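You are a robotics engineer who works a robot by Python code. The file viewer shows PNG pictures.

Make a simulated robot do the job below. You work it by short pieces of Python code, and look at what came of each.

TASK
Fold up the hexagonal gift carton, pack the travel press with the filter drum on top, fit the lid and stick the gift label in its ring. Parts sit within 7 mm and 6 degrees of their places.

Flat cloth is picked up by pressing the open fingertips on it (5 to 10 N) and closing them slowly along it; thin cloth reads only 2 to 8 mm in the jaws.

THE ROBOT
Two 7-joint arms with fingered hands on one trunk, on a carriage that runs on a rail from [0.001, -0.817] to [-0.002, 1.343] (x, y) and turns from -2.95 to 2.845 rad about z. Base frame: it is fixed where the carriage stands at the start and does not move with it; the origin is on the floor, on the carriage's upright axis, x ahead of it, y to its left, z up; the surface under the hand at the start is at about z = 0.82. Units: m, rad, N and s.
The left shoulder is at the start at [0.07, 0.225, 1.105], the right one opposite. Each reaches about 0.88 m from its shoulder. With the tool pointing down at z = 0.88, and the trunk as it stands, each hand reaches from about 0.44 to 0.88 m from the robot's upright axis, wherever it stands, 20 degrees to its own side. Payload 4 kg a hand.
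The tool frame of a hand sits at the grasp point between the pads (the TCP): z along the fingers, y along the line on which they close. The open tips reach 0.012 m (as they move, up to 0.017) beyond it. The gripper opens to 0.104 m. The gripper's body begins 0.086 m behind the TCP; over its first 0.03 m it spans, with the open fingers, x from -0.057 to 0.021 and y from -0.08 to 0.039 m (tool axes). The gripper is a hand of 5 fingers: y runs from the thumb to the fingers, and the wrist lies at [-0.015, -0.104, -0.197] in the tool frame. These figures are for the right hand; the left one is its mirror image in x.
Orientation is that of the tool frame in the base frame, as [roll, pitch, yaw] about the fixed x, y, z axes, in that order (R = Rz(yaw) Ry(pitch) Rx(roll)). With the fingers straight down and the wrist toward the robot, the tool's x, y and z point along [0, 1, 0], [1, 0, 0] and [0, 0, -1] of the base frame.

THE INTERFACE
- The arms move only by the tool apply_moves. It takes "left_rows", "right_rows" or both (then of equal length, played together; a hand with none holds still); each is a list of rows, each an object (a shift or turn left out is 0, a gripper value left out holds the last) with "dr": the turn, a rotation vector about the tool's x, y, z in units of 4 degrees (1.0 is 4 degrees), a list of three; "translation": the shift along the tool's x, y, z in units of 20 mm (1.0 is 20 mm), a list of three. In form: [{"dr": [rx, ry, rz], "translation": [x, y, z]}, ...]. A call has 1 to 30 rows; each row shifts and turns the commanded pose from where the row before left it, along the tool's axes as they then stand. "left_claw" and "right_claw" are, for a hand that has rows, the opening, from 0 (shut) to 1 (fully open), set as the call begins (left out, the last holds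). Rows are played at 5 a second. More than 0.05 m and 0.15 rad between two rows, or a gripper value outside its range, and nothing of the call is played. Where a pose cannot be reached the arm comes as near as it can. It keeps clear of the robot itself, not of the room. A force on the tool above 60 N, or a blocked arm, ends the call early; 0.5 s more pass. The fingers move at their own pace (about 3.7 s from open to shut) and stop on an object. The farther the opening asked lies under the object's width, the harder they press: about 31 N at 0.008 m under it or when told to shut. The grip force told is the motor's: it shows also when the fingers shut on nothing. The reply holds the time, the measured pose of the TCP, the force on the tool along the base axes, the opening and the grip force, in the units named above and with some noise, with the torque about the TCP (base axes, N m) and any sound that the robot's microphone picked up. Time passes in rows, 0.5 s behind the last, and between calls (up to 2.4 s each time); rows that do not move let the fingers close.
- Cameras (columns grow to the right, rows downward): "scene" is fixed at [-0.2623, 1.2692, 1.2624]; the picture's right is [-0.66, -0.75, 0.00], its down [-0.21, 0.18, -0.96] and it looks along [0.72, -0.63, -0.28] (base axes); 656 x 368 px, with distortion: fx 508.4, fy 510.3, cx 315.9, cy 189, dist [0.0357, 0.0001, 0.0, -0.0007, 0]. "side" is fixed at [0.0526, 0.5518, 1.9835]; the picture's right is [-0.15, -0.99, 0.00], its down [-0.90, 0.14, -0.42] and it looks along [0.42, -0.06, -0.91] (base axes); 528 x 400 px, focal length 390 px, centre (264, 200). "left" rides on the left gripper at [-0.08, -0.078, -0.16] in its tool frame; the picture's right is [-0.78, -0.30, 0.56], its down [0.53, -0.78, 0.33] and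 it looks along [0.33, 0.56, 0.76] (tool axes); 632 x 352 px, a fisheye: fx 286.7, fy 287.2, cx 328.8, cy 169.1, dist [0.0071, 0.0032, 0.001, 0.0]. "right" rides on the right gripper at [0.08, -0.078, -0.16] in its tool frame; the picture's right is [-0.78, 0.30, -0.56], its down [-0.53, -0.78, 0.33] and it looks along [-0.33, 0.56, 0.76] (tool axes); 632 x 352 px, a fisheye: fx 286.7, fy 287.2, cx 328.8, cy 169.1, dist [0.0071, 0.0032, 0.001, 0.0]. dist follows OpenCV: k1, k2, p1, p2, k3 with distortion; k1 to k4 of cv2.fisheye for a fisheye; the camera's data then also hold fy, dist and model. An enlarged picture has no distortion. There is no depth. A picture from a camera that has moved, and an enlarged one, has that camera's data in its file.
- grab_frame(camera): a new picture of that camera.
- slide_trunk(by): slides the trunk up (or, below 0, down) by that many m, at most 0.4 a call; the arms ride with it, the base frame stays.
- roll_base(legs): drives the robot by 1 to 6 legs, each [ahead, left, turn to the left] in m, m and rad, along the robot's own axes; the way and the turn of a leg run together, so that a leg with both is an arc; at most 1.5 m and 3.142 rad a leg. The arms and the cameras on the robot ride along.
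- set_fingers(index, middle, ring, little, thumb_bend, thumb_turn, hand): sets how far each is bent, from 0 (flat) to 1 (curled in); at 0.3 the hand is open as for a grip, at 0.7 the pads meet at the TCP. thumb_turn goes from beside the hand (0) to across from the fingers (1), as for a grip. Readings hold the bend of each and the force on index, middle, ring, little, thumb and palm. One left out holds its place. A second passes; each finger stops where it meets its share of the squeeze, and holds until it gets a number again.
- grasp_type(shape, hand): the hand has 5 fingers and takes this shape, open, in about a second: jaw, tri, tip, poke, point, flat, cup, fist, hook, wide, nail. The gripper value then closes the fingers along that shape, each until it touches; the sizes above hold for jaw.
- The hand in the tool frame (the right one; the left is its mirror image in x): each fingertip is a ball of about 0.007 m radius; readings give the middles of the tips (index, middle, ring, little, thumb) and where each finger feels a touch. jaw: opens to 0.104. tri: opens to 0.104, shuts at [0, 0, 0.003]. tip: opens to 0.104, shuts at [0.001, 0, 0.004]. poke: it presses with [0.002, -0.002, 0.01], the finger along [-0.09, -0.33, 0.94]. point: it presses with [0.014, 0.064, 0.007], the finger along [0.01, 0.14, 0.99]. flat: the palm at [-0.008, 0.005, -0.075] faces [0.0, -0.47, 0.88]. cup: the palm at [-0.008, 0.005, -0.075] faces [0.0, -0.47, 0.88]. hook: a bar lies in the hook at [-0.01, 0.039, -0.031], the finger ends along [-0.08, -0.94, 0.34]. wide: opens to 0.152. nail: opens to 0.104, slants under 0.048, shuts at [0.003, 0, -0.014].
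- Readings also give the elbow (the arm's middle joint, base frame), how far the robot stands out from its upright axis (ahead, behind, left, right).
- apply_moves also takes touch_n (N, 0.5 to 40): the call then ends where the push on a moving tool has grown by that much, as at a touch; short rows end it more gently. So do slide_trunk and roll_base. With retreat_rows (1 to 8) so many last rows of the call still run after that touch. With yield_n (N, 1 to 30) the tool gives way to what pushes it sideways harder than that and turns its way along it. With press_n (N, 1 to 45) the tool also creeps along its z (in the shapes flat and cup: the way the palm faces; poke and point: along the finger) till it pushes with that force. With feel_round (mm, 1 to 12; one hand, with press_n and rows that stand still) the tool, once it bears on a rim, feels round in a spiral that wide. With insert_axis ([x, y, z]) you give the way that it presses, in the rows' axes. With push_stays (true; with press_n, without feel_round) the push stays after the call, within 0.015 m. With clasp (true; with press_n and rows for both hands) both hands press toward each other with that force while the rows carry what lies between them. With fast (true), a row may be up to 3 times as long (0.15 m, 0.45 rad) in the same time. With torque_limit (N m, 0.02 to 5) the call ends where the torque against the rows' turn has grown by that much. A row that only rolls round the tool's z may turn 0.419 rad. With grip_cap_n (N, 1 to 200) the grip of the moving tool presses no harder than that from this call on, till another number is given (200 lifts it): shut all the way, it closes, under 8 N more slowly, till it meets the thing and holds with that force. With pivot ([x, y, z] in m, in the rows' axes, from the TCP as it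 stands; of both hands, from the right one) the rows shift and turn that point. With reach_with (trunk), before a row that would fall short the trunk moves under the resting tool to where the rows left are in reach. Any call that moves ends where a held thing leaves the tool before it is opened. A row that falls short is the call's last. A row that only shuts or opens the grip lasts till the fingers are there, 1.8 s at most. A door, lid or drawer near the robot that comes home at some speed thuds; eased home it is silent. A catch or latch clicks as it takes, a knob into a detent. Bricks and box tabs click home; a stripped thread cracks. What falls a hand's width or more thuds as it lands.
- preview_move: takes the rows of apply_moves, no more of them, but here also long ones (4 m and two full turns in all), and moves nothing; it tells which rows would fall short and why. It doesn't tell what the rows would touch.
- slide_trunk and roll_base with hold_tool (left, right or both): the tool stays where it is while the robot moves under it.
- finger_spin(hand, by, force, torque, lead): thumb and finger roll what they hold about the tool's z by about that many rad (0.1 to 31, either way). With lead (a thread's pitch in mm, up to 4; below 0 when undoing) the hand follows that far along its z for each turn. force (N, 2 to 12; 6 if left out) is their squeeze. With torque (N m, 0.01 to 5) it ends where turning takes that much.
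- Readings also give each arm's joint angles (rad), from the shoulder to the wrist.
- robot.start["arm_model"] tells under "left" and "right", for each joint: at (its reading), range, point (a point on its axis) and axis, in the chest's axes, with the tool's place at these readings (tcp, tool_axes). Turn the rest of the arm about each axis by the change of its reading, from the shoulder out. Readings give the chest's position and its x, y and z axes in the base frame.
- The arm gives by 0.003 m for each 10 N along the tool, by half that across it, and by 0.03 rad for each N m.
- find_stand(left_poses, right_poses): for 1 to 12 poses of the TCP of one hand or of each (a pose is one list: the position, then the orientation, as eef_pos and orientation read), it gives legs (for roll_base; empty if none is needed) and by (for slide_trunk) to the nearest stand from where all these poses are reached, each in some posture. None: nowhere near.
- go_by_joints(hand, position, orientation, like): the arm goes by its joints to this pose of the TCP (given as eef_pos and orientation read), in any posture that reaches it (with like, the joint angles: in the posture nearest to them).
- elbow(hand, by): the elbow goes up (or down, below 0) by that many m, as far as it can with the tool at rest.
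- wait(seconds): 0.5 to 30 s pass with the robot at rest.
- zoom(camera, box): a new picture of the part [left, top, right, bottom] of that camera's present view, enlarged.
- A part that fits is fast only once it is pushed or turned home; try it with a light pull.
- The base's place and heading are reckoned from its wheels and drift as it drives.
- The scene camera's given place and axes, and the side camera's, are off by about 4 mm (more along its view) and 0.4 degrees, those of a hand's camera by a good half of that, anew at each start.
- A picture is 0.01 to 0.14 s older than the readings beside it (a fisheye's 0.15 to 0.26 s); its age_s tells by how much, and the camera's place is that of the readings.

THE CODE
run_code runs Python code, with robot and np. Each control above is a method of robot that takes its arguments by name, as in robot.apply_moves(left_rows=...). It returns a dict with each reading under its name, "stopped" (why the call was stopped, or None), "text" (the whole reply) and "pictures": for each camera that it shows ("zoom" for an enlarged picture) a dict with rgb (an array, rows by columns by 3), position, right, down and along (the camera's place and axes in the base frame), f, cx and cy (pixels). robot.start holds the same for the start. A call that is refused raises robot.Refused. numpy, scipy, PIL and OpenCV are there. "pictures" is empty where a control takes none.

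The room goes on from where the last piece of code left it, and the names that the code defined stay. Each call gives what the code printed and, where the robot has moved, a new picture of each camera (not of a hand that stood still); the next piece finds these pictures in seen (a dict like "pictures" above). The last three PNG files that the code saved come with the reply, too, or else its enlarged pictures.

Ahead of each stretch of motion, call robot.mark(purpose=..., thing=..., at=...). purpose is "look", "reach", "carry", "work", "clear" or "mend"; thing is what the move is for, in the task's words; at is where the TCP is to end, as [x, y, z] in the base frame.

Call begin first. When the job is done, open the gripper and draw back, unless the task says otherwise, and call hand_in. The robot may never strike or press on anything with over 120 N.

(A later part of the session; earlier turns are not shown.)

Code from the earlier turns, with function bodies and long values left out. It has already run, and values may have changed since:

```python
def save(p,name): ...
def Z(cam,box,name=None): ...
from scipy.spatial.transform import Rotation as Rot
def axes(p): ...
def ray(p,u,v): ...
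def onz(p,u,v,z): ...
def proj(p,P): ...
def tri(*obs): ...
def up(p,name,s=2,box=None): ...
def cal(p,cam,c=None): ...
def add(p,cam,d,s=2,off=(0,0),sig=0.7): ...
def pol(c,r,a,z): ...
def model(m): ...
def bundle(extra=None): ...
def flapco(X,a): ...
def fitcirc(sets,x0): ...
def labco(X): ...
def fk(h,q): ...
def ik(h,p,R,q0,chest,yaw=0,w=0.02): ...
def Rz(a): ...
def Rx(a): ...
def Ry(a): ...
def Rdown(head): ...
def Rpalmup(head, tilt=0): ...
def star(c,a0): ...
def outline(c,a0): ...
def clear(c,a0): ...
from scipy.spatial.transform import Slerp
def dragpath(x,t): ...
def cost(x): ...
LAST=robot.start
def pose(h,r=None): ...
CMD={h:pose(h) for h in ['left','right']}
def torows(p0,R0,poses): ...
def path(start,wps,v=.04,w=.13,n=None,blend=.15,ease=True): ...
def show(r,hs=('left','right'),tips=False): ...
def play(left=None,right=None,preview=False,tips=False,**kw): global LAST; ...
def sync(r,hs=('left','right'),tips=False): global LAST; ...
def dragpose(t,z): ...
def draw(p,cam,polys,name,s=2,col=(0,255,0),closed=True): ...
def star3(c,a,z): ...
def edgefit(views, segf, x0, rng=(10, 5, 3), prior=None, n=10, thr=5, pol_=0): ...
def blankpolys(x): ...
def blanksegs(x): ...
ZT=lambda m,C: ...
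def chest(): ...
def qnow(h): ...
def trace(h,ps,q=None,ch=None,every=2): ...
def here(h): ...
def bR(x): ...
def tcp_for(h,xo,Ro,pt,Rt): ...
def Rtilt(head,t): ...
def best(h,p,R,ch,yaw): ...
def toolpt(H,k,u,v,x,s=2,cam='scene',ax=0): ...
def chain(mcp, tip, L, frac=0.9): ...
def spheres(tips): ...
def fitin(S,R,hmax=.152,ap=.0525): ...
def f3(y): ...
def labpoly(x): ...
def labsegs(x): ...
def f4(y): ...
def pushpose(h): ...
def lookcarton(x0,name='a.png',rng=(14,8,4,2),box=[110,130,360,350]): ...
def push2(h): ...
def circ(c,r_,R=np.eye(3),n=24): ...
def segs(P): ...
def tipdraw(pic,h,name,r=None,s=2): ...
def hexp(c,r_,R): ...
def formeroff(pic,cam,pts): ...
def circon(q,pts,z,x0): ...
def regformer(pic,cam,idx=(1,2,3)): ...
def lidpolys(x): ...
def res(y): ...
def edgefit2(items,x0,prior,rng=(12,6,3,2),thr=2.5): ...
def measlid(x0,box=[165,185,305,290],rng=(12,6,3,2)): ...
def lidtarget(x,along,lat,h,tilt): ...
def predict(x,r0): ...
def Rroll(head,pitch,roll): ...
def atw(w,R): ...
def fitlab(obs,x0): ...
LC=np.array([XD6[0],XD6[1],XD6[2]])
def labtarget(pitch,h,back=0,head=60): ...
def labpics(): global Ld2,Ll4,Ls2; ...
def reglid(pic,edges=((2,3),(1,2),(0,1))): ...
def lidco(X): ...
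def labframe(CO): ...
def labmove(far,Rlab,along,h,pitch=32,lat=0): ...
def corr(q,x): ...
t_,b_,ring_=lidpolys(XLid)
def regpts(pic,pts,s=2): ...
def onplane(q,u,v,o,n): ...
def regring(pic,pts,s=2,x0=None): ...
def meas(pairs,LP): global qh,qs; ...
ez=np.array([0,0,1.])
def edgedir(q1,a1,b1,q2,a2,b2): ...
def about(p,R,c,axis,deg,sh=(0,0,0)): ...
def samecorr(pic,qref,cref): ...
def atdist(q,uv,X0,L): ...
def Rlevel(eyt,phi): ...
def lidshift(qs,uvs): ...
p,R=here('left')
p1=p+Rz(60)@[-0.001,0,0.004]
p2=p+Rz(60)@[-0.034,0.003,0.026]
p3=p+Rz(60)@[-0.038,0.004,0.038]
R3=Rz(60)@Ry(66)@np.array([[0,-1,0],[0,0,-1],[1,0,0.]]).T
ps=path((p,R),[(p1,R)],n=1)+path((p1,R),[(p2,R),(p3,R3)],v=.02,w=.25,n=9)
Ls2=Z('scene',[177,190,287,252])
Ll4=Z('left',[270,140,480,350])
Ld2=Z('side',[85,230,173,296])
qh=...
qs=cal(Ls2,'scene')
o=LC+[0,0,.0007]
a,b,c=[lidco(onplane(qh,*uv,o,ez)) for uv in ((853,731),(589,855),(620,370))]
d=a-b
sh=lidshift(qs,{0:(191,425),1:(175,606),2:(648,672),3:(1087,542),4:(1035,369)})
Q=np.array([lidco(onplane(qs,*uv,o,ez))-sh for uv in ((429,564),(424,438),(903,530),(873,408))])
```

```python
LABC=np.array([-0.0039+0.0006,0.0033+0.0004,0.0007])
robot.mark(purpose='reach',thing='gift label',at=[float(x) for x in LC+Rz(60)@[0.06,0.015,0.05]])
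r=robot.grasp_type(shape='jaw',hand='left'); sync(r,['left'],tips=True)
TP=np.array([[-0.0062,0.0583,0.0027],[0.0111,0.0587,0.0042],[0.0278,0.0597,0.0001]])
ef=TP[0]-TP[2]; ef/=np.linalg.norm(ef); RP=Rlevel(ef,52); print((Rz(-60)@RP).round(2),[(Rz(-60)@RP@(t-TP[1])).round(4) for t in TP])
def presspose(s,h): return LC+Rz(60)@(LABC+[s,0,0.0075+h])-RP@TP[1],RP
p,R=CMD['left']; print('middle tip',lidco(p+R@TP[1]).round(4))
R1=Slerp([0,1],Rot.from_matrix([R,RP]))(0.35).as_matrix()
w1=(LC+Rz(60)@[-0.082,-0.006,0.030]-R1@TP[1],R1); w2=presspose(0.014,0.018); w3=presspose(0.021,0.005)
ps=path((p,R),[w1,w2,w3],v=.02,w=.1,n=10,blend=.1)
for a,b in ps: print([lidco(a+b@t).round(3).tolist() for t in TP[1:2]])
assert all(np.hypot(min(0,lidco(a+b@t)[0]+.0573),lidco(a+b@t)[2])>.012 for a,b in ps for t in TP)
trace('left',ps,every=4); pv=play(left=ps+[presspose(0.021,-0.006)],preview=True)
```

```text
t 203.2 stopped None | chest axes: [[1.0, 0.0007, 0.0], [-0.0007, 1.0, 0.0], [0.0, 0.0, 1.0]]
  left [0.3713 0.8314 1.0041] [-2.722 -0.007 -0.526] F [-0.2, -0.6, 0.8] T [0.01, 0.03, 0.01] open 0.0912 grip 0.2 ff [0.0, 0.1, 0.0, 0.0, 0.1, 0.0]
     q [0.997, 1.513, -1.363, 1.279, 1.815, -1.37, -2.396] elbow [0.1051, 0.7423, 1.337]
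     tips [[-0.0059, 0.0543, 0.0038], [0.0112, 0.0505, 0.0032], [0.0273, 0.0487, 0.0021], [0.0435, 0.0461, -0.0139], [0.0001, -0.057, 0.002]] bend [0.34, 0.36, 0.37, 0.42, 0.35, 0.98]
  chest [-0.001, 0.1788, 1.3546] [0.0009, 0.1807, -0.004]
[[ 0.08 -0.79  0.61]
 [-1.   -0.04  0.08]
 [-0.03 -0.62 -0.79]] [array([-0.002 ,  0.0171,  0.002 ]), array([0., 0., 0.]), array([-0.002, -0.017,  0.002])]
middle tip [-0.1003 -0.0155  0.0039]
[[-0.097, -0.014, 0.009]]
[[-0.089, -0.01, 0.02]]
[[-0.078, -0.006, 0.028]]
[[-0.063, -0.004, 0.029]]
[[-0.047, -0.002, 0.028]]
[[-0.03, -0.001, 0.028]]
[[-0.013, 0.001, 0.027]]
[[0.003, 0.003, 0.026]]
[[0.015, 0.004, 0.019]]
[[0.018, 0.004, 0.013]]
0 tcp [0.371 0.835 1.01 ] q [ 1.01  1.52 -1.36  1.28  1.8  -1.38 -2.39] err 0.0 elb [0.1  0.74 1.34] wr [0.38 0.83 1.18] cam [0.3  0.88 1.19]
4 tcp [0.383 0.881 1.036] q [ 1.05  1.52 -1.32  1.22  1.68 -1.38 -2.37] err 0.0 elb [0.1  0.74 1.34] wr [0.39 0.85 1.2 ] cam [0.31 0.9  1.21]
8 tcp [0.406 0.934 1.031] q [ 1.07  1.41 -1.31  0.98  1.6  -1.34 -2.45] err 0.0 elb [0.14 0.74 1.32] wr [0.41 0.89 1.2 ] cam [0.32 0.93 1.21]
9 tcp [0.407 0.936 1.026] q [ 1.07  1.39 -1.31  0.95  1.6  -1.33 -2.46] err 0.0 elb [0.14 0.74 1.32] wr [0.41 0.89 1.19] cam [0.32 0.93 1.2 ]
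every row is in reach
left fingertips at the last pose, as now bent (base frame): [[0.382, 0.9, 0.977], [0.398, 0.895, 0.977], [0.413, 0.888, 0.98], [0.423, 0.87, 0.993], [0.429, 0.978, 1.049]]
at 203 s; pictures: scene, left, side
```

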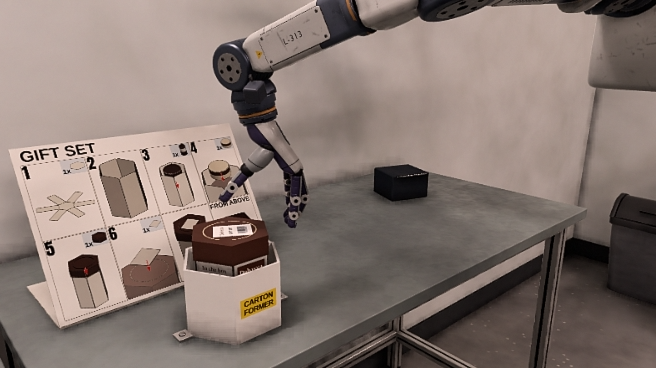

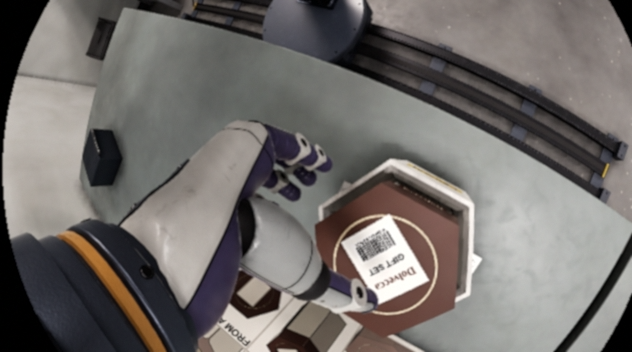

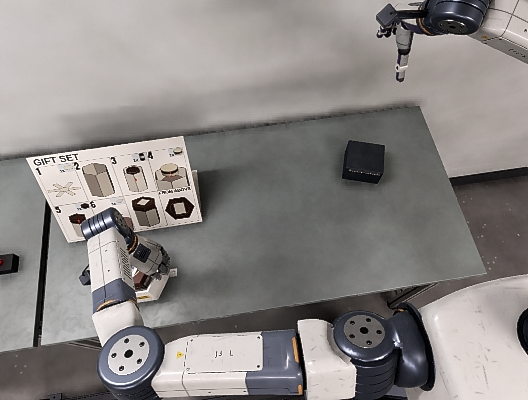

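```python
r=play(left=ps,tips=True)
TP=np.array(LAST['left_fingertips'][:3]); ef=TP[0]-TP[2]; ef/=np.linalg.norm(ef); RP=Rlevel(ef,52); print([(Rz(-60)@RP@(t-TP[1])).round(4) for t in TP])
a=presspose(0.021,0.003); b=presspose(0.021,-0.005)
robot.mark(purpose='work',thing='gift label',at=[float(x) for x in presspose(0.021,0)[0]])
r=play(left=path(CMD['left'],[a],n=1)+path(a,[b],n=5,ease=False),touch_n=3,tips=True)
Ls2=Z('scene',[177,190,287,252]); Ll4=Z('left',[230,90,440,300]); up(Ls2,'a.png'); up(Ll4,'b.png')
```

```text
left 10 rows; off by [-0.0003 -0.0005 -0.0006] 0.0078
t 205.8 stopped None | chest axes: [[1.0, 0.0008, -0.0003], [-0.0008, 1.0, -0.0001], [0.0003, 0.0001, 1.0]]
   left joints allow a turn about the tool's z of [1.047, -2.793]
  left [0.407  0.9357 1.0251] [-2.477  0.042 -0.442] F [0.9, 0.1, -1.2] T [0.02, -0.05, -0.02] open 0.103 grip 0.0 ff [0.0, 0.1, 0.1, 0.1, 0.1, 0.0]
     q [1.042, 1.391, -1.283, 0.956, 1.587, -1.34, -2.459] elbow [0.1399, 0.7342, 1.3209]
     tips [[-0.0059, 0.0543, 0.0038], [0.0105, 0.0596, 0.0045], [0.0271, 0.0588, 0.0002], [0.0426, 0.0567, -0.0191], [0.0002, -0.059, 0.0017]] bend [0.33, 0.3, 0.3, 0.31, 0.33, 0.97]
  chest [-0.0007, 0.179, 1.3546] [0.0009, 0.1807, -0.004]
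[array([0.0008, 0.0168, 0.0039]), array([0., 0., 0.]), array([ 0.0008, -0.0167,  0.0039])]
left 6 rows; off by [-0.0001 -0.0006  0.0046] 0.0081
t 207.6 stopped stopped in row 6 (left hand): the force on the tool changed by as much as was asked; the commanded pose now lies on the row's line, as far along as the tool got | stopped in row 6 (left hand): the force on the tool changed by as much as was asked; the commanded pose now lies on the row's line, as far along as the tool got
   left_touch [None, [0.0094, 0.061, 0.0119], None, None, None]
   left joints allow a turn about the tool's z of [1.222, -2.618]
   stopped in row 6 (left hand) the force on the tool changed by as much as was asked; the commanded pose now lies on the row's line, as far along as the tool got
  left [0.4025 0.9369 1.0209] [-2.475  0.007 -0.354] F [0.5, 0.0, 0.7] T [-0.08, 0.0, 0.0] open 0.103 grip 0.1 ff [0.0, 1.6, 0.0, 0.0, 0.0, 0.1]
     q [1.014, 1.403, -1.276, 0.958, 1.627, -1.302, -2.391] elbow [0.1359, 0.7379, 1.3202]
     tips [[-0.0059, 0.0543, 0.0038], [0.0112, 0.058, 0.0042], [0.0271, 0.0588, 0.0002], [0.0426, 0.0567, -0.0191], [0.0002, -0.059, 0.0017]] bend [0.33, 0.3, 0.3, 0.31, 0.3, 0.97]
  chest [-0.0013, 0.1786, 1.3546] [0.0009, 0.1808, -0.004]
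at 208 s; pictures: scene, left, side, a.png, b.png
```

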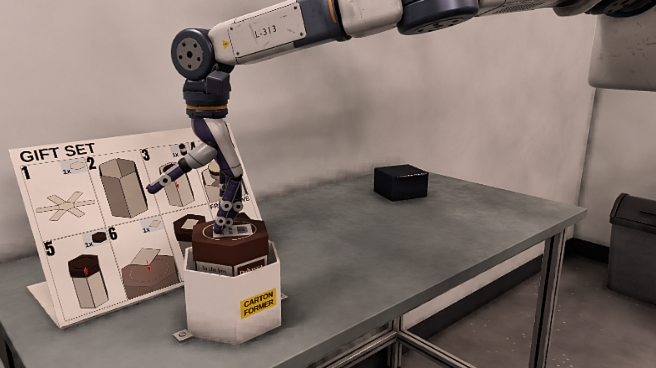

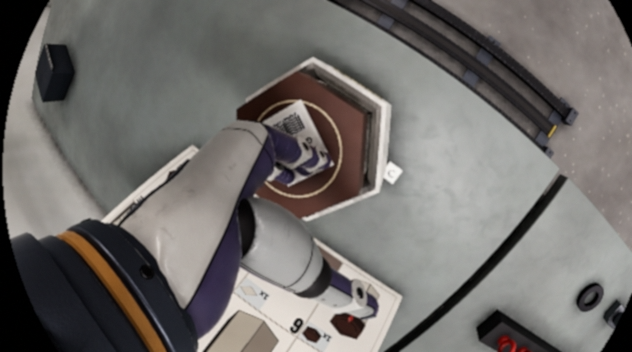

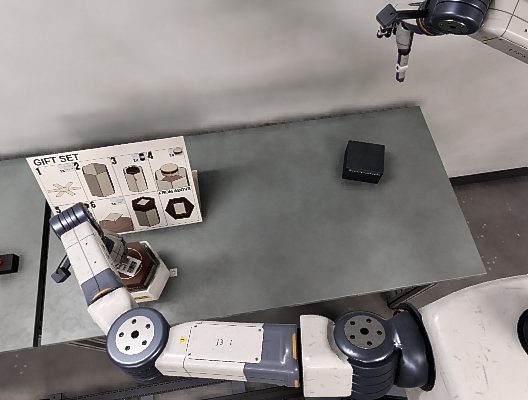

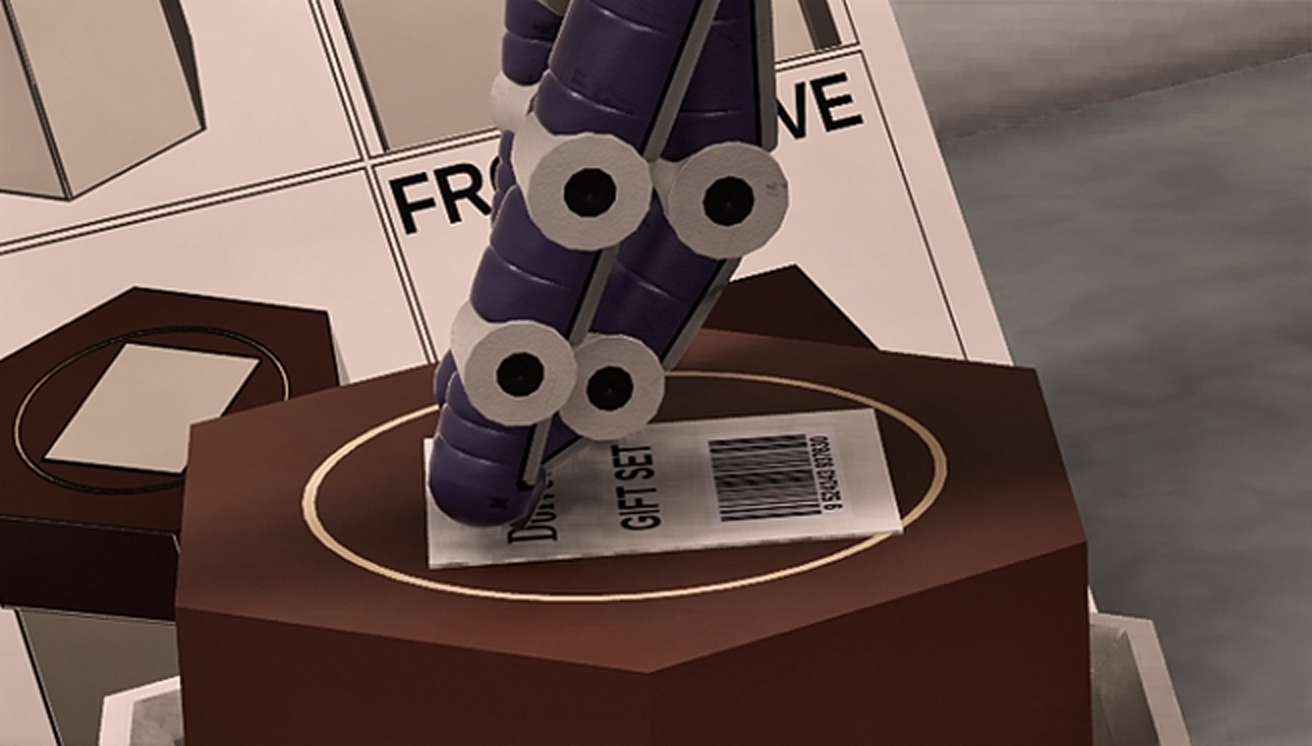

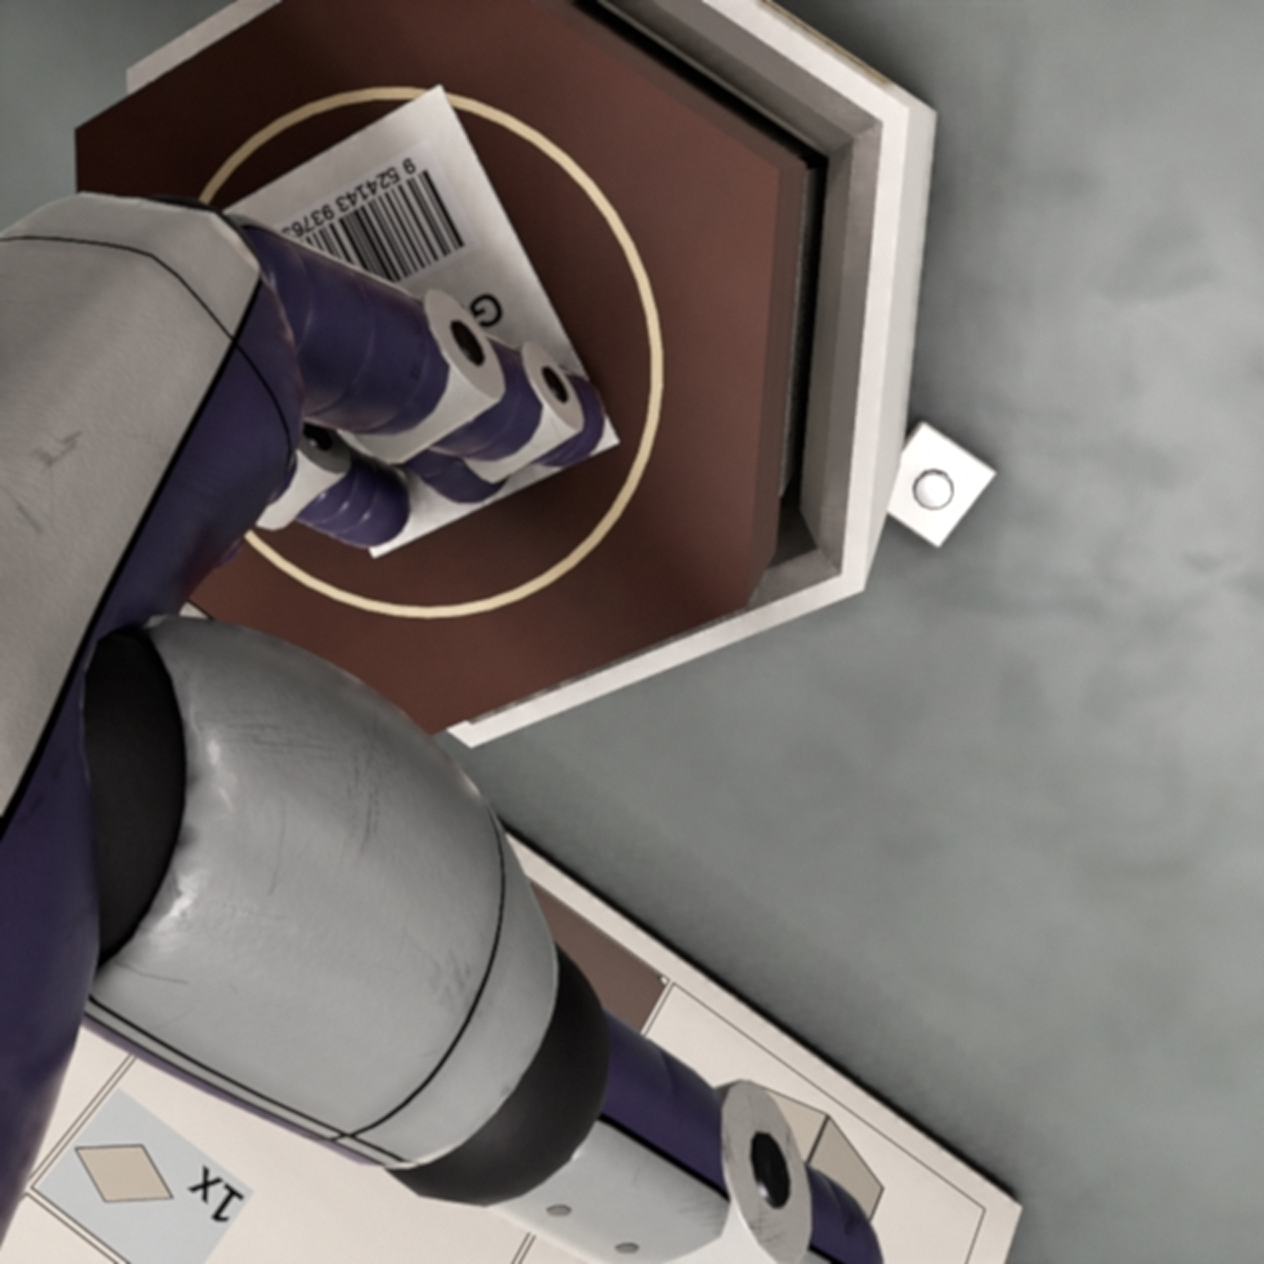

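```python
p,R=CMD['left']
r=play(left=[(p,R)]*7,press_n=12,insert_axis=[float(x) for x in R.T@[0,0,-1.]],tips=True)
Ls2=Z('scene',[165,190,305,270]); up(Ls2,'a.png')
p,R=pose('left'); print([lidco(p+R@np.array(t)).round(4) for t in LAST['left_fingertips'][:3]])
```

```text
left 7 rows; off by [-0.0003 -0.0019 -0.0025] 0.0093
t 209.4 stopped None | chest axes: [[1.0, 0.0008, 0.0009], [-0.0008, 1.0, 0.0016], [-0.0009, -0.0016, 1.0]]
   left_mean force [-0.22, -0.44, 9.07]
   left_touch [None, [0.0081, 0.0589, 0.0119], None, None, None]
   right_mean force [0.12, -0.22, 0.07]
   left joints allow a turn about the tool's z of [1.222, -2.618]
  left [0.4022 0.935  1.0184] [-2.482  0.001 -0.353] F [0.2, 0.4, 12.5] T [-0.48, 0.08, -0.02] open 0.1023 grip 0.3 ff [0.0, 12.4, 0.0, 0.1, 0.1, 0.0]
     q [1.005, 1.401, -1.272, 0.948, 1.641, -1.299, -2.398] elbow [0.1372, 0.7342, 1.3184]
     tips [[-0.0059, 0.0543, 0.0038], [0.0114, 0.0559, 0.0036], [0.0271, 0.0588, 0.0002], [0.0426, 0.0567, -0.0191], [0.0002, -0.059, 0.0017]] bend [0.33, 0.32, 0.3, 0.31, 0.3, 0.97]
  chest [-0.0016, 0.177, 1.3553] [0.0009, 0.1808, -0.004]
[array([0.0158, 0.0196, 0.0096]), array([0.0174, 0.0023, 0.0087]), array([ 0.0157, -0.0139,  0.0096])]
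at 209 s; pictures: scene, side, a.png
```

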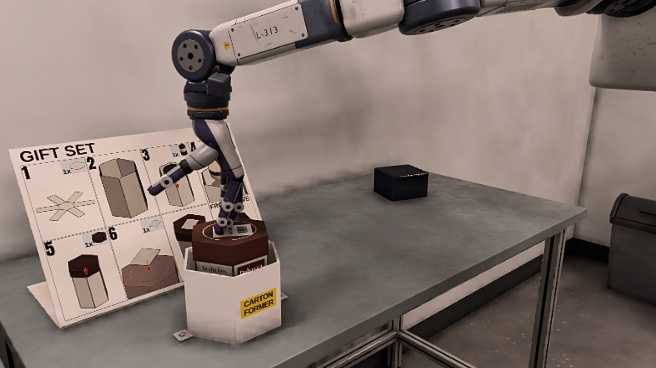

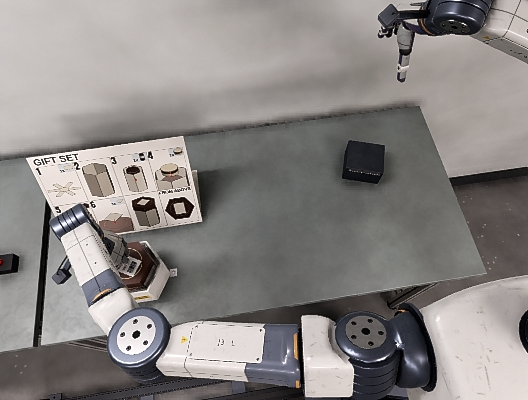

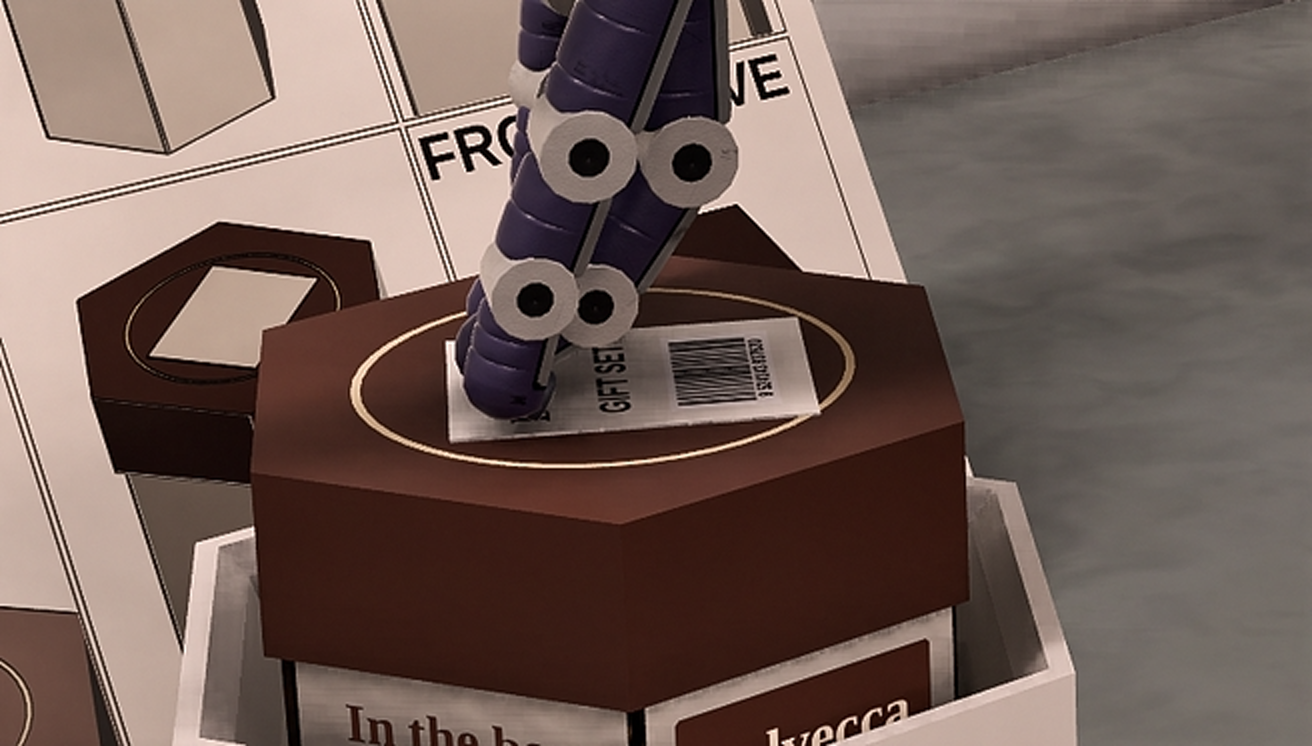

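```python
r=robot.set_fingers(middle=0.35,hand='left'); sync(r,['left'],tips=True)
p,R=CMD['left']
r=play(left=[(p,R)]*7,press_n=15,insert_axis=[float(x) for x in R.T@[0,0,-1.]],tips=True)
Ls2=Z('scene',[165,190,305,270]); up(Ls2,'a.png')
p,R=pose('left'); print([lidco(p+R@np.array(t)).round(4) for t in LAST['left_fingertips'][:3]])
```

```text
t 210.4 stopped None | chest axes: [[1.0, 0.0007, 0.0008], [-0.0007, 1.0, 0.0015], [-0.0008, -0.0015, 1.0]]
   left_mean force [-0.71, -1.37, 9.36]
   left_touch [[-0.0102, 0.0607, 0.0085], None, [0.0291, 0.0628, 0.0072], None, None]
   right_mean force [-0.17, 0.08, -0.02]
  left [0.4011 0.9344 1.0173] [-2.484  0.    -0.355] F [-0.7, -1.3, 8.1] T [-0.56, 0.0, -0.06] open 0.098 grip 4.2 ff [1.6, 0.1, 7.0, 0.0, 0.1, 0.0]
     q [1.002, 1.4, -1.272, 0.949, 1.644, -1.295, -2.402] elbow [0.1362, 0.7379, 1.315]
     tips [[-0.0059, 0.0543, 0.0038], [0.0113, 0.0517, 0.004], [0.0266, 0.0585, 0.0001], [0.0426, 0.0567, -0.0191], [0.0002, -0.059, 0.0017]] bend [0.33, 0.35, 0.31, 0.31, 0.3, 0.97]
  chest [-0.0015, 0.177, 1.3553] [0.0009, 0.1807, -0.004]
left 7 rows; off by [-0.0004 -0.0003 -0.0004] 0.0093
t 212.2 stopped None | chest axes: [[1.0, 0.0007, 0.0012], [-0.0007, 1.0, 0.0025], [-0.0012, -0.0025, 1.0]]
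   left_mean force [-0.3, -1.36, 13.5]
   left_touch [[-0.0085, 0.0603, 0.0089], None, [0.0315, 0.0615, 0.0072], None, None]
   right_mean force [-0.1, 0.01, -0.31]
   left joints allow a turn about the tool's z of [1.222, -2.618]
  left [0.4007 0.9341 1.0169] [-2.49   0.005 -0.35 ] F [0.1, -1.1, 15.4] T [-0.62, 0.31, 0.01] open 0.0979 grip 7.4 ff [14.2, 0.0, 1.6, 0.0, 0.1, 0.0]
     q [1.002, 1.391, -1.271, 0.934, 1.644, -1.302, -2.403] elbow [0.1398, 0.7329, 1.3171]
     tips [[-0.0059, 0.0543, 0.0038], [0.0113, 0.0517, 0.004], [0.028, 0.0578, 0.0], [0.0426, 0.0567, -0.0191], [0.0002, -0.059, 0.0017]] bend [0.33, 0.35, 0.31, 0.31, 0.3, 0.97]
  chest [-0.001, 0.1752, 1.3553] [0.0009, 0.1807, -0.004]
[array([0.014 , 0.0204, 0.0084]), array([0.0191, 0.0039, 0.0098]), array([ 0.0148, -0.0138,  0.0092])]
at 212 s; pictures: scene, left, side, a.png
```

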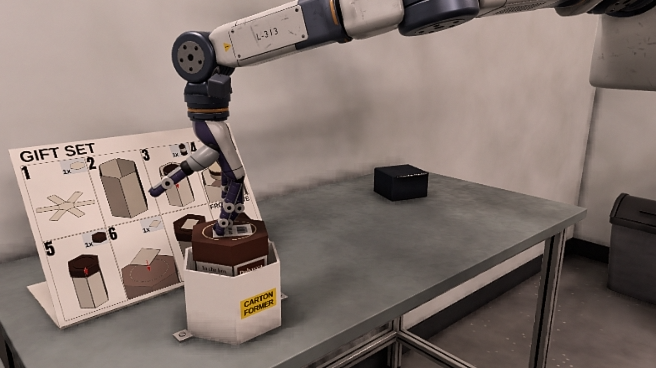

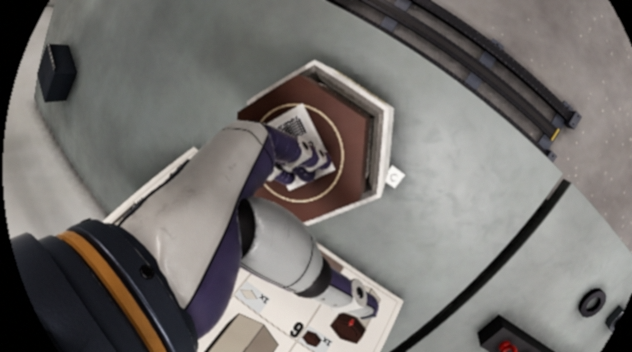

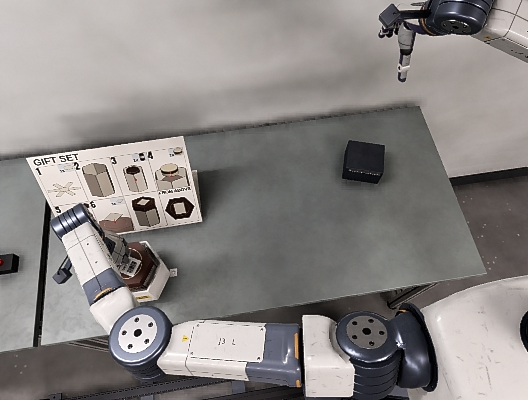

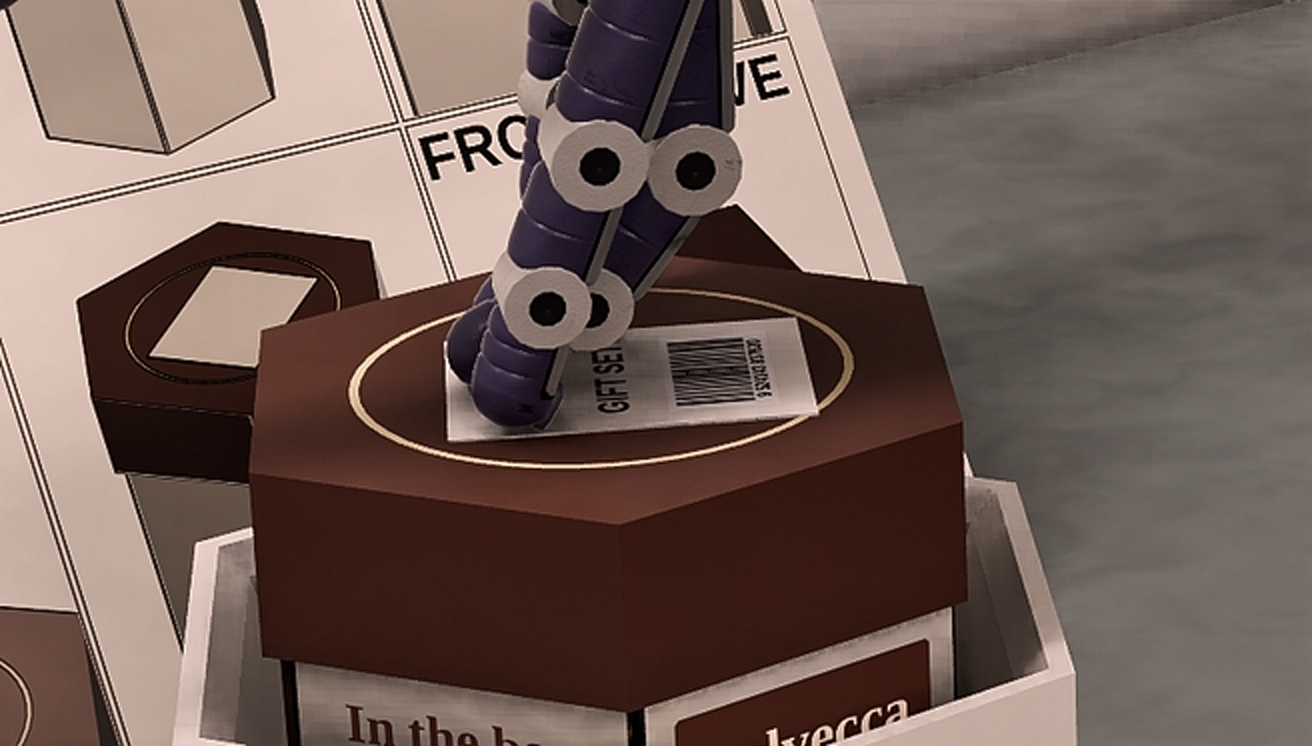

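```python
al=Rz(60)@np.array([1.,0,0])
TP=np.array([[-0.0059,0.0543,0.0038],[0.0113,0.0559,0.0037],[0.0275,0.0582,0.0]])
def rock(s,h,ro):
    Rr=Rot.from_rotvec(al*np.radians(ro)).as_matrix()@RP
    c=TP.mean(0); low=min((Rr@(t-c))[2] for t in TP)
    return LC+Rz(60)@(LABC+[s,-0.008*np.radians(ro),0.008+h-low])-Rr@c,Rr
p,R=CMD['left']; a=rock(0.002,0.009,-7)
robot.mark(purpose='work',thing='gift label',at=[float(x) for x in rock(0.002,0,0)[0]])
r=play(left=path((p,R),[(p+[0,0,0.009],R)],n=2,ease=False)+path((p+[0,0,0.009],R),[a],n=3),tips=True)
r=robot.set_fingers(middle=0.31,hand='left'); sync(r,['left'],tips=True)
p,R=pose('left'); print([lidco(p+R@np.array(t)).round(4) for t in LAST['left_fingertips'][:3]])
```

```text
left 5 rows; off by [ 0.0017  0.0024 -0.007 ] 0.0208
t 213.6 stopped None | chest axes: [[1.0, 0.0008, 0.0001], [-0.0008, 1.0, 0.0003], [-0.0001, -0.0003, 1.0]]
   left_touch [[-0.0095, 0.0625, 0.0081], None, None, None, None]
   left joints allow a turn about the tool's z of [1.396, -2.269]
  left [0.3892 0.9249 1.0196] [-2.472 -0.117 -0.357] F [-1.6, 1.1, 3.2] T [-0.08, 0.09, -0.02] open 0.1005 grip 1.4 ff [3.3, 0.1, 0.1, 0.1, 0.1, 0.1]
     q [0.922, 1.531, -1.279, 1.117, 1.784, -1.143, -2.396] elbow [0.0986, 0.7437, 1.3409]
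     tips [[-0.0058, 0.0558, 0.0044], [0.0113, 0.0517, 0.004], [0.028, 0.0598, -0.0002], [0.0426, 0.0567, -0.0191], [0.0002, -0.059, 0.0017]] bend [0.33, 0.35, 0.3, 0.31, 0.3, 0.97]
  chest [0.0001, 0.1785, 1.3542] [0.0009, 0.1808, -0.004]
t 214.5 stopped None | chest axes: [[1.0, 0.0007, 0.0002], [-0.0007, 1.0, 0.0003], [-0.0002, -0.0003, 1.0]]
   left_mean force [-0.13, 0.31, 2.96]
   left_touch [[-0.0086, 0.0621, 0.0087], None, None, None, None]
   right_mean force [-0.09, -0.05, -0.03]
  left [0.389  0.9249 1.0196] [-2.473 -0.116 -0.356] F [0.2, 0.2, 3.6] T [-0.08, 0.05, 0.01] open 0.1005 grip 1.5 ff [2.9, 0.0, 0.0, 0.0, 0.1, 0.0]
     q [0.922, 1.531, -1.279, 1.115, 1.784, -1.143, -2.398] elbow [0.0986, 0.7437, 1.3409]
     tips [[-0.0058, 0.0558, 0.0044], [0.0108, 0.057, 0.0045], [0.028, 0.0598, -0.0002], [0.0426, 0.0567, -0.0191], [0.0002, -0.059, 0.0017]] bend [0.33, 0.31, 0.3, 0.31, 0.3, 0.97]
  chest [-0.0001, 0.1785, 1.3542] [0.0009, 0.1807, -0.004]
[array([0.0007, 0.0215, 0.0086]), array([0.0026, 0.005 , 0.0097]), array([ 0.0004, -0.0124,  0.0136])]
at 215 s; pictures: scene, left, side
```

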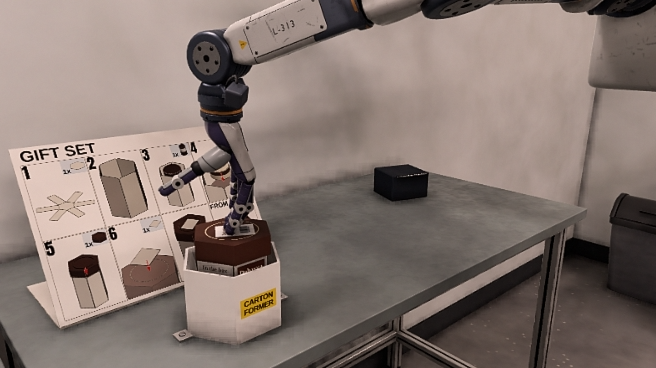

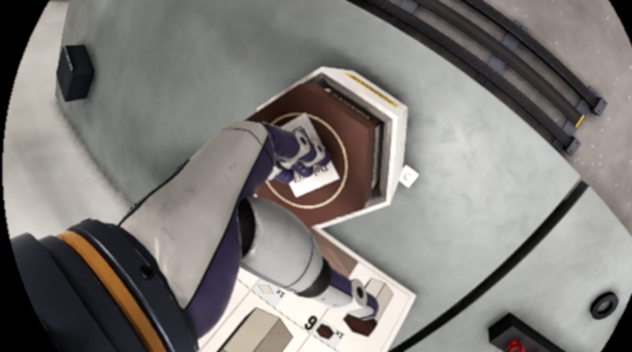

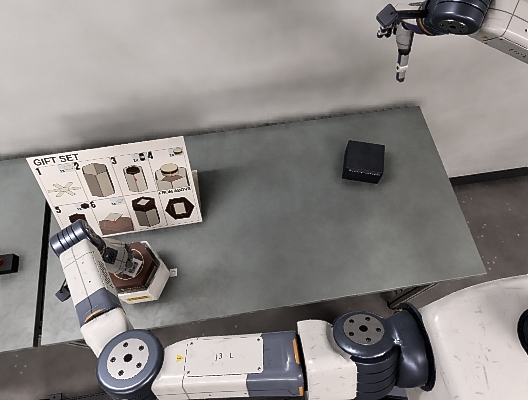

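```python
TP=np.array(LAST['left_fingertips'][:3])
def rollpress(r0,r1,n,hold=0,pre=0):
    p,R=CMD['left']; a0=rock(0,0,r0); ps=[(p,R)]*pre
    for ro in np.linspace(r0,r1,n+1)[1:]:
        a=rock(0,0,ro); ps.append((p+a[0]-a0[0],a[1]@a0[1].T@R))
    ps+=[ps[-1]]*hold
    r=play(left=ps,press_n=10,insert_axis=[float(x) for x in ps[len(ps)//2][1].T@[0,0,-1.]],tips=False)
    p,R=pose('left'); print([lidco(p+R@np.array(t)).round(4) for t in LAST['left_fingertips'][:3]],[None if t is None else lidco(p+R@np.array(t)).round(4) for t in LAST['left_touch'][:3]])
rollpress(-7,0,3,hold=0,pre=5)
rollpress(0,7,3,hold=1)
Ls2=Z('scene',[165,190,305,270]); up(Ls2,'a.png')
```

```text
left 8 rows; off by [-0.0017 -0.0028 -0.0019] 0.0112
t 216.6 stopped None | chest axes: [[1.0, 0.0007, 0.0011], [-0.0007, 1.0, 0.0018], [-0.0011, -0.0019, 1.0]]
   left_touch [[-0.0093, 0.0638, 0.0083], [0.0089, 0.0577, 0.0119], None, None, None]
   left joints allow a turn about the tool's z of [1.396, -2.793]
  left [0.392  0.9194 1.019 ] [-2.461 -0.003 -0.358] F [-0.6, -0.9, 11.0] T [-0.45, 0.1, -0.05] open 0.1014 grip 5.8 ff [1.2, 10.0, 0.0, 0.1, 0.0, 0.0]
     q [0.955, 1.47, -1.264, 1.096, 1.639, -1.248, -2.32] elbow [0.1149, 0.7404, 1.3325]
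  chest [-0.0007, 0.1762, 1.3547] [0.0009, 0.1807, -0.004]
[array([-0.0043,  0.0204,  0.0088]), array([0.0004, 0.0034, 0.0074]), array([-0.0032, -0.0137,  0.0091])] [array([-0.0071,  0.0234, -0.0002]), array([0.0028, 0.0066, 0.0009]), None]
left 4 rows; off by [ 0.001  -0.      0.0008] 0.0076
t 217.9 stopped None | chest axes: [[1.0, 0.0007, 0.0011], [-0.0007, 1.0, 0.0019], [-0.0011, -0.0019, 1.0]]
   left_touch [None, [0.0153, 0.0595, 0.012], [0.0307, 0.0618, 0.0074], None, None]
   left joints allow a turn about the tool's z of [1.396, -1.396]
  left [0.398  0.9165 1.0219] [-2.446  0.112 -0.358] F [-0.7, -0.7, 10.9] T [-0.5, 0.07, -0.05] open 0.1025 grip 5.5 ff [0.0, 9.5, 1.5, 0.1, 0.0, 0.0]
     q [1.0, 1.401, -1.262, 1.07, 1.501, -1.358, -2.257] elbow [0.1359, 0.7356, 1.3184]
  chest [-0.0008, 0.1762, 1.3547] [0.0009, 0.1807, -0.004]
[array([-0.0047,  0.018 ,  0.0112]), array([-0.0008,  0.0032,  0.0088]), array([-0.0003, -0.0152,  0.0083])] [None, array([ 0.0028, -0.001 ,  0.0006]), array([ 0.0007, -0.0171,  0.0009])]
at 218 s; pictures: scene, left, side, a.png
```

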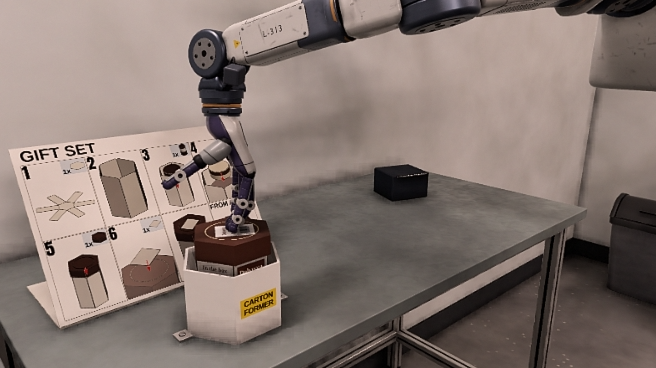

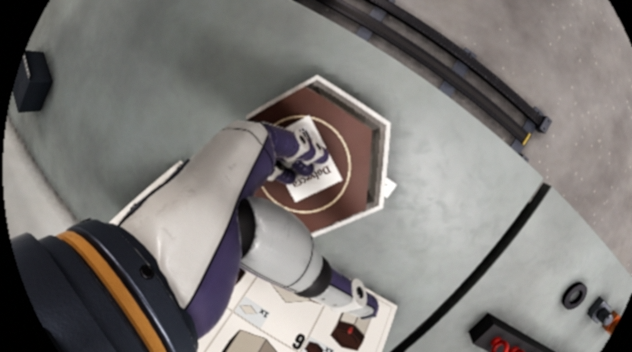

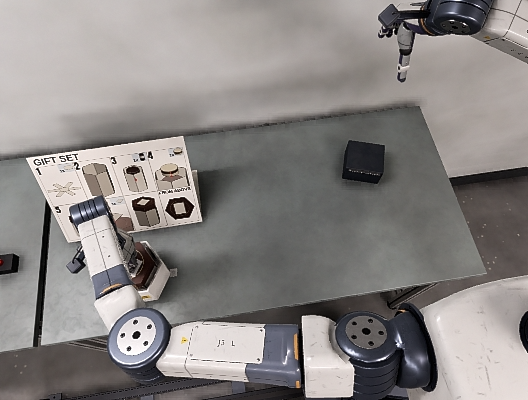

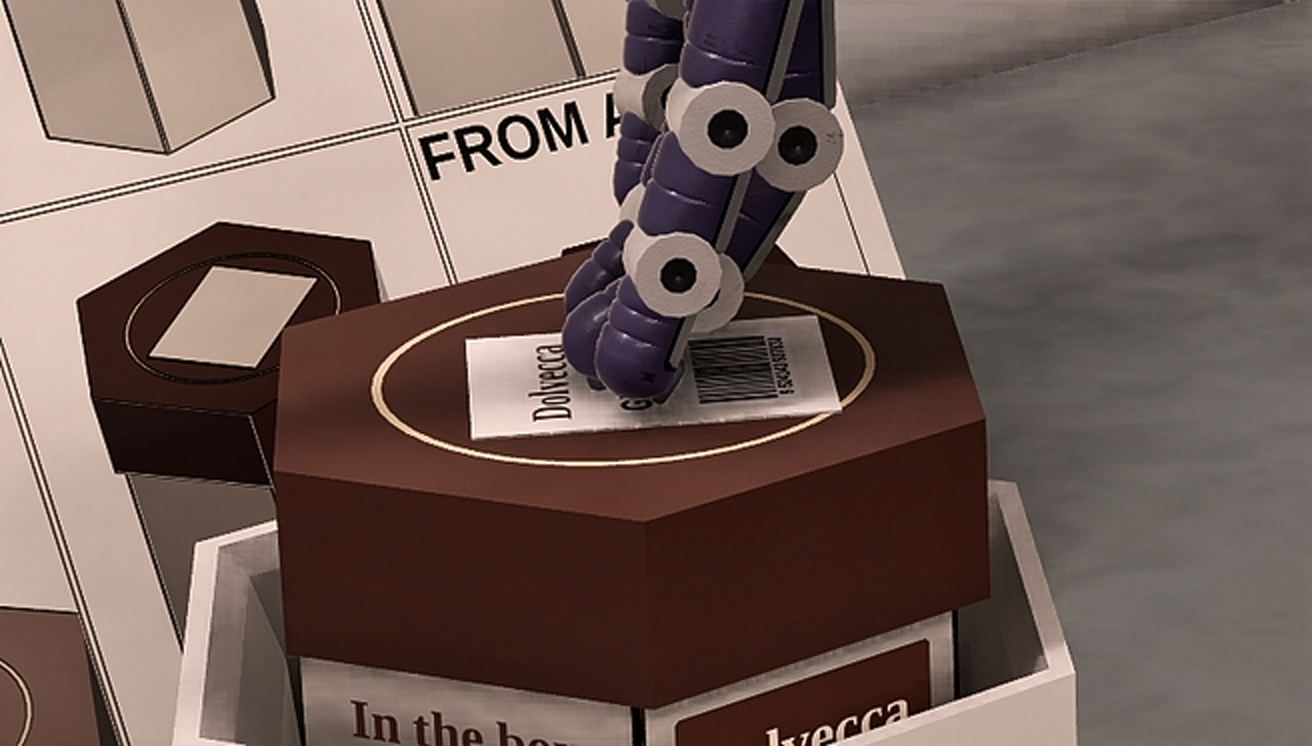

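```python
TP=np.array(LAST['left_fingertips'][:3])
rollpress(7,12.5,2,hold=1)
if LAST['left_finger forces'][2]>4:
    p,R=CMD['left']; TP=np.array(LAST['left_fingertips'][:3]); a=rock(-0.0205,0.013,12.5)
    robot.mark(purpose='work',thing='gift label',at=[float(x) for x in rock(-0.0205,0,0)[0]])
    r=play(left=path((p,R),[(p+[0,0,0.012],R)],n=2,ease=False)+path((p+[0,0,0.012],R),[((p+a[0])/2+[0,0,.009],None),a],n=4),tips=True)
    p,R=pose('left'); print([lidco(p+R@np.array(t)).round(4) for t in LAST['left_fingertips'][:3]])
Ls2=Z('scene',[165,190,305,270]); up(Ls2,'a.png')
```

```text
left 3 rows; off by [ 0.0006 -0.0006 -0.0007] 0.0058
t 219.0 stopped None | chest axes: [[1.0, 0.0007, 0.0011], [-0.0007, 1.0, 0.0018], [-0.0011, -0.0018, 1.0]]
   left_touch [None, [0.0154, 0.0608, 0.0112], [0.0306, 0.0609, 0.0068], None, None]
   left joints allow a turn about the tool's z of [1.222, -1.396]
  left [0.4026 0.9136 1.0239] [-2.432  0.209 -0.351] F [0.1, -3.5, 10.7] T [-0.59, 0.06, -0.03] open 0.1025 grip 5.6 ff [0.1, 5.0, 5.5, 0.1, 0.1, 0.0]
     q [1.037, 1.34, -1.271, 1.035, 1.401, -1.445, -2.218] elbow [0.154, 0.7275, 1.3125]
  chest [-0.0007, 0.1763, 1.3547] [0.0009, 0.1807, -0.004]
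[array([-0.005 ,  0.016 ,  0.0137]), array([-0.0035,  0.001 ,  0.0085]), array([-0.001 , -0.0153,  0.0089])] [None, array([ 0.0011, -0.0021,  0.0011]), array([ 0.0008, -0.0179,  0.0011])]
left 6 rows; off by [ 0.      0.0045 -0.0064] 0.0197
t 220.7 stopped None | chest axes: [[1.0, 0.0007, 0.0], [-0.0007, 1.0, -0.0001], [0.0, 0.0001, 1.0]]
   left joints allow a turn about the tool's z of [1.396, -1.396]
  left [0.3912 0.9009 1.0306] [-2.415  0.223 -0.348] F [-0.6, 0.3, -0.2] T [0.0, 0.0, 0.01] open 0.1026 grip 0.0 ff [0.0, 0.1, 0.0, 0.0, 0.1, 0.0]
     q [1.021, 1.407, -1.271, 1.182, 1.391, -1.456, -2.131] elbow [0.1353, 0.7356, 1.3201]
     tips [[-0.0057, 0.0575, 0.0029], [0.0107, 0.0579, 0.0042], [0.0269, 0.0587, -0.0005], [0.0426, 0.0567, -0.0191], [0.0002, -0.059, 0.0017]] bend [0.31, 0.31, 0.3, 0.31, 0.3, 0.97]
  chest [-0.0007, 0.1789, 1.3544] [0.0009, 0.1807, -0.004]
[array([-0.0212,  0.0202,  0.0199]), array([-0.0179,  0.0048,  0.0151]), array([-0.0187, -0.012 ,  0.0144])]
at 221 s; pictures: scene, left, side, a.png
```

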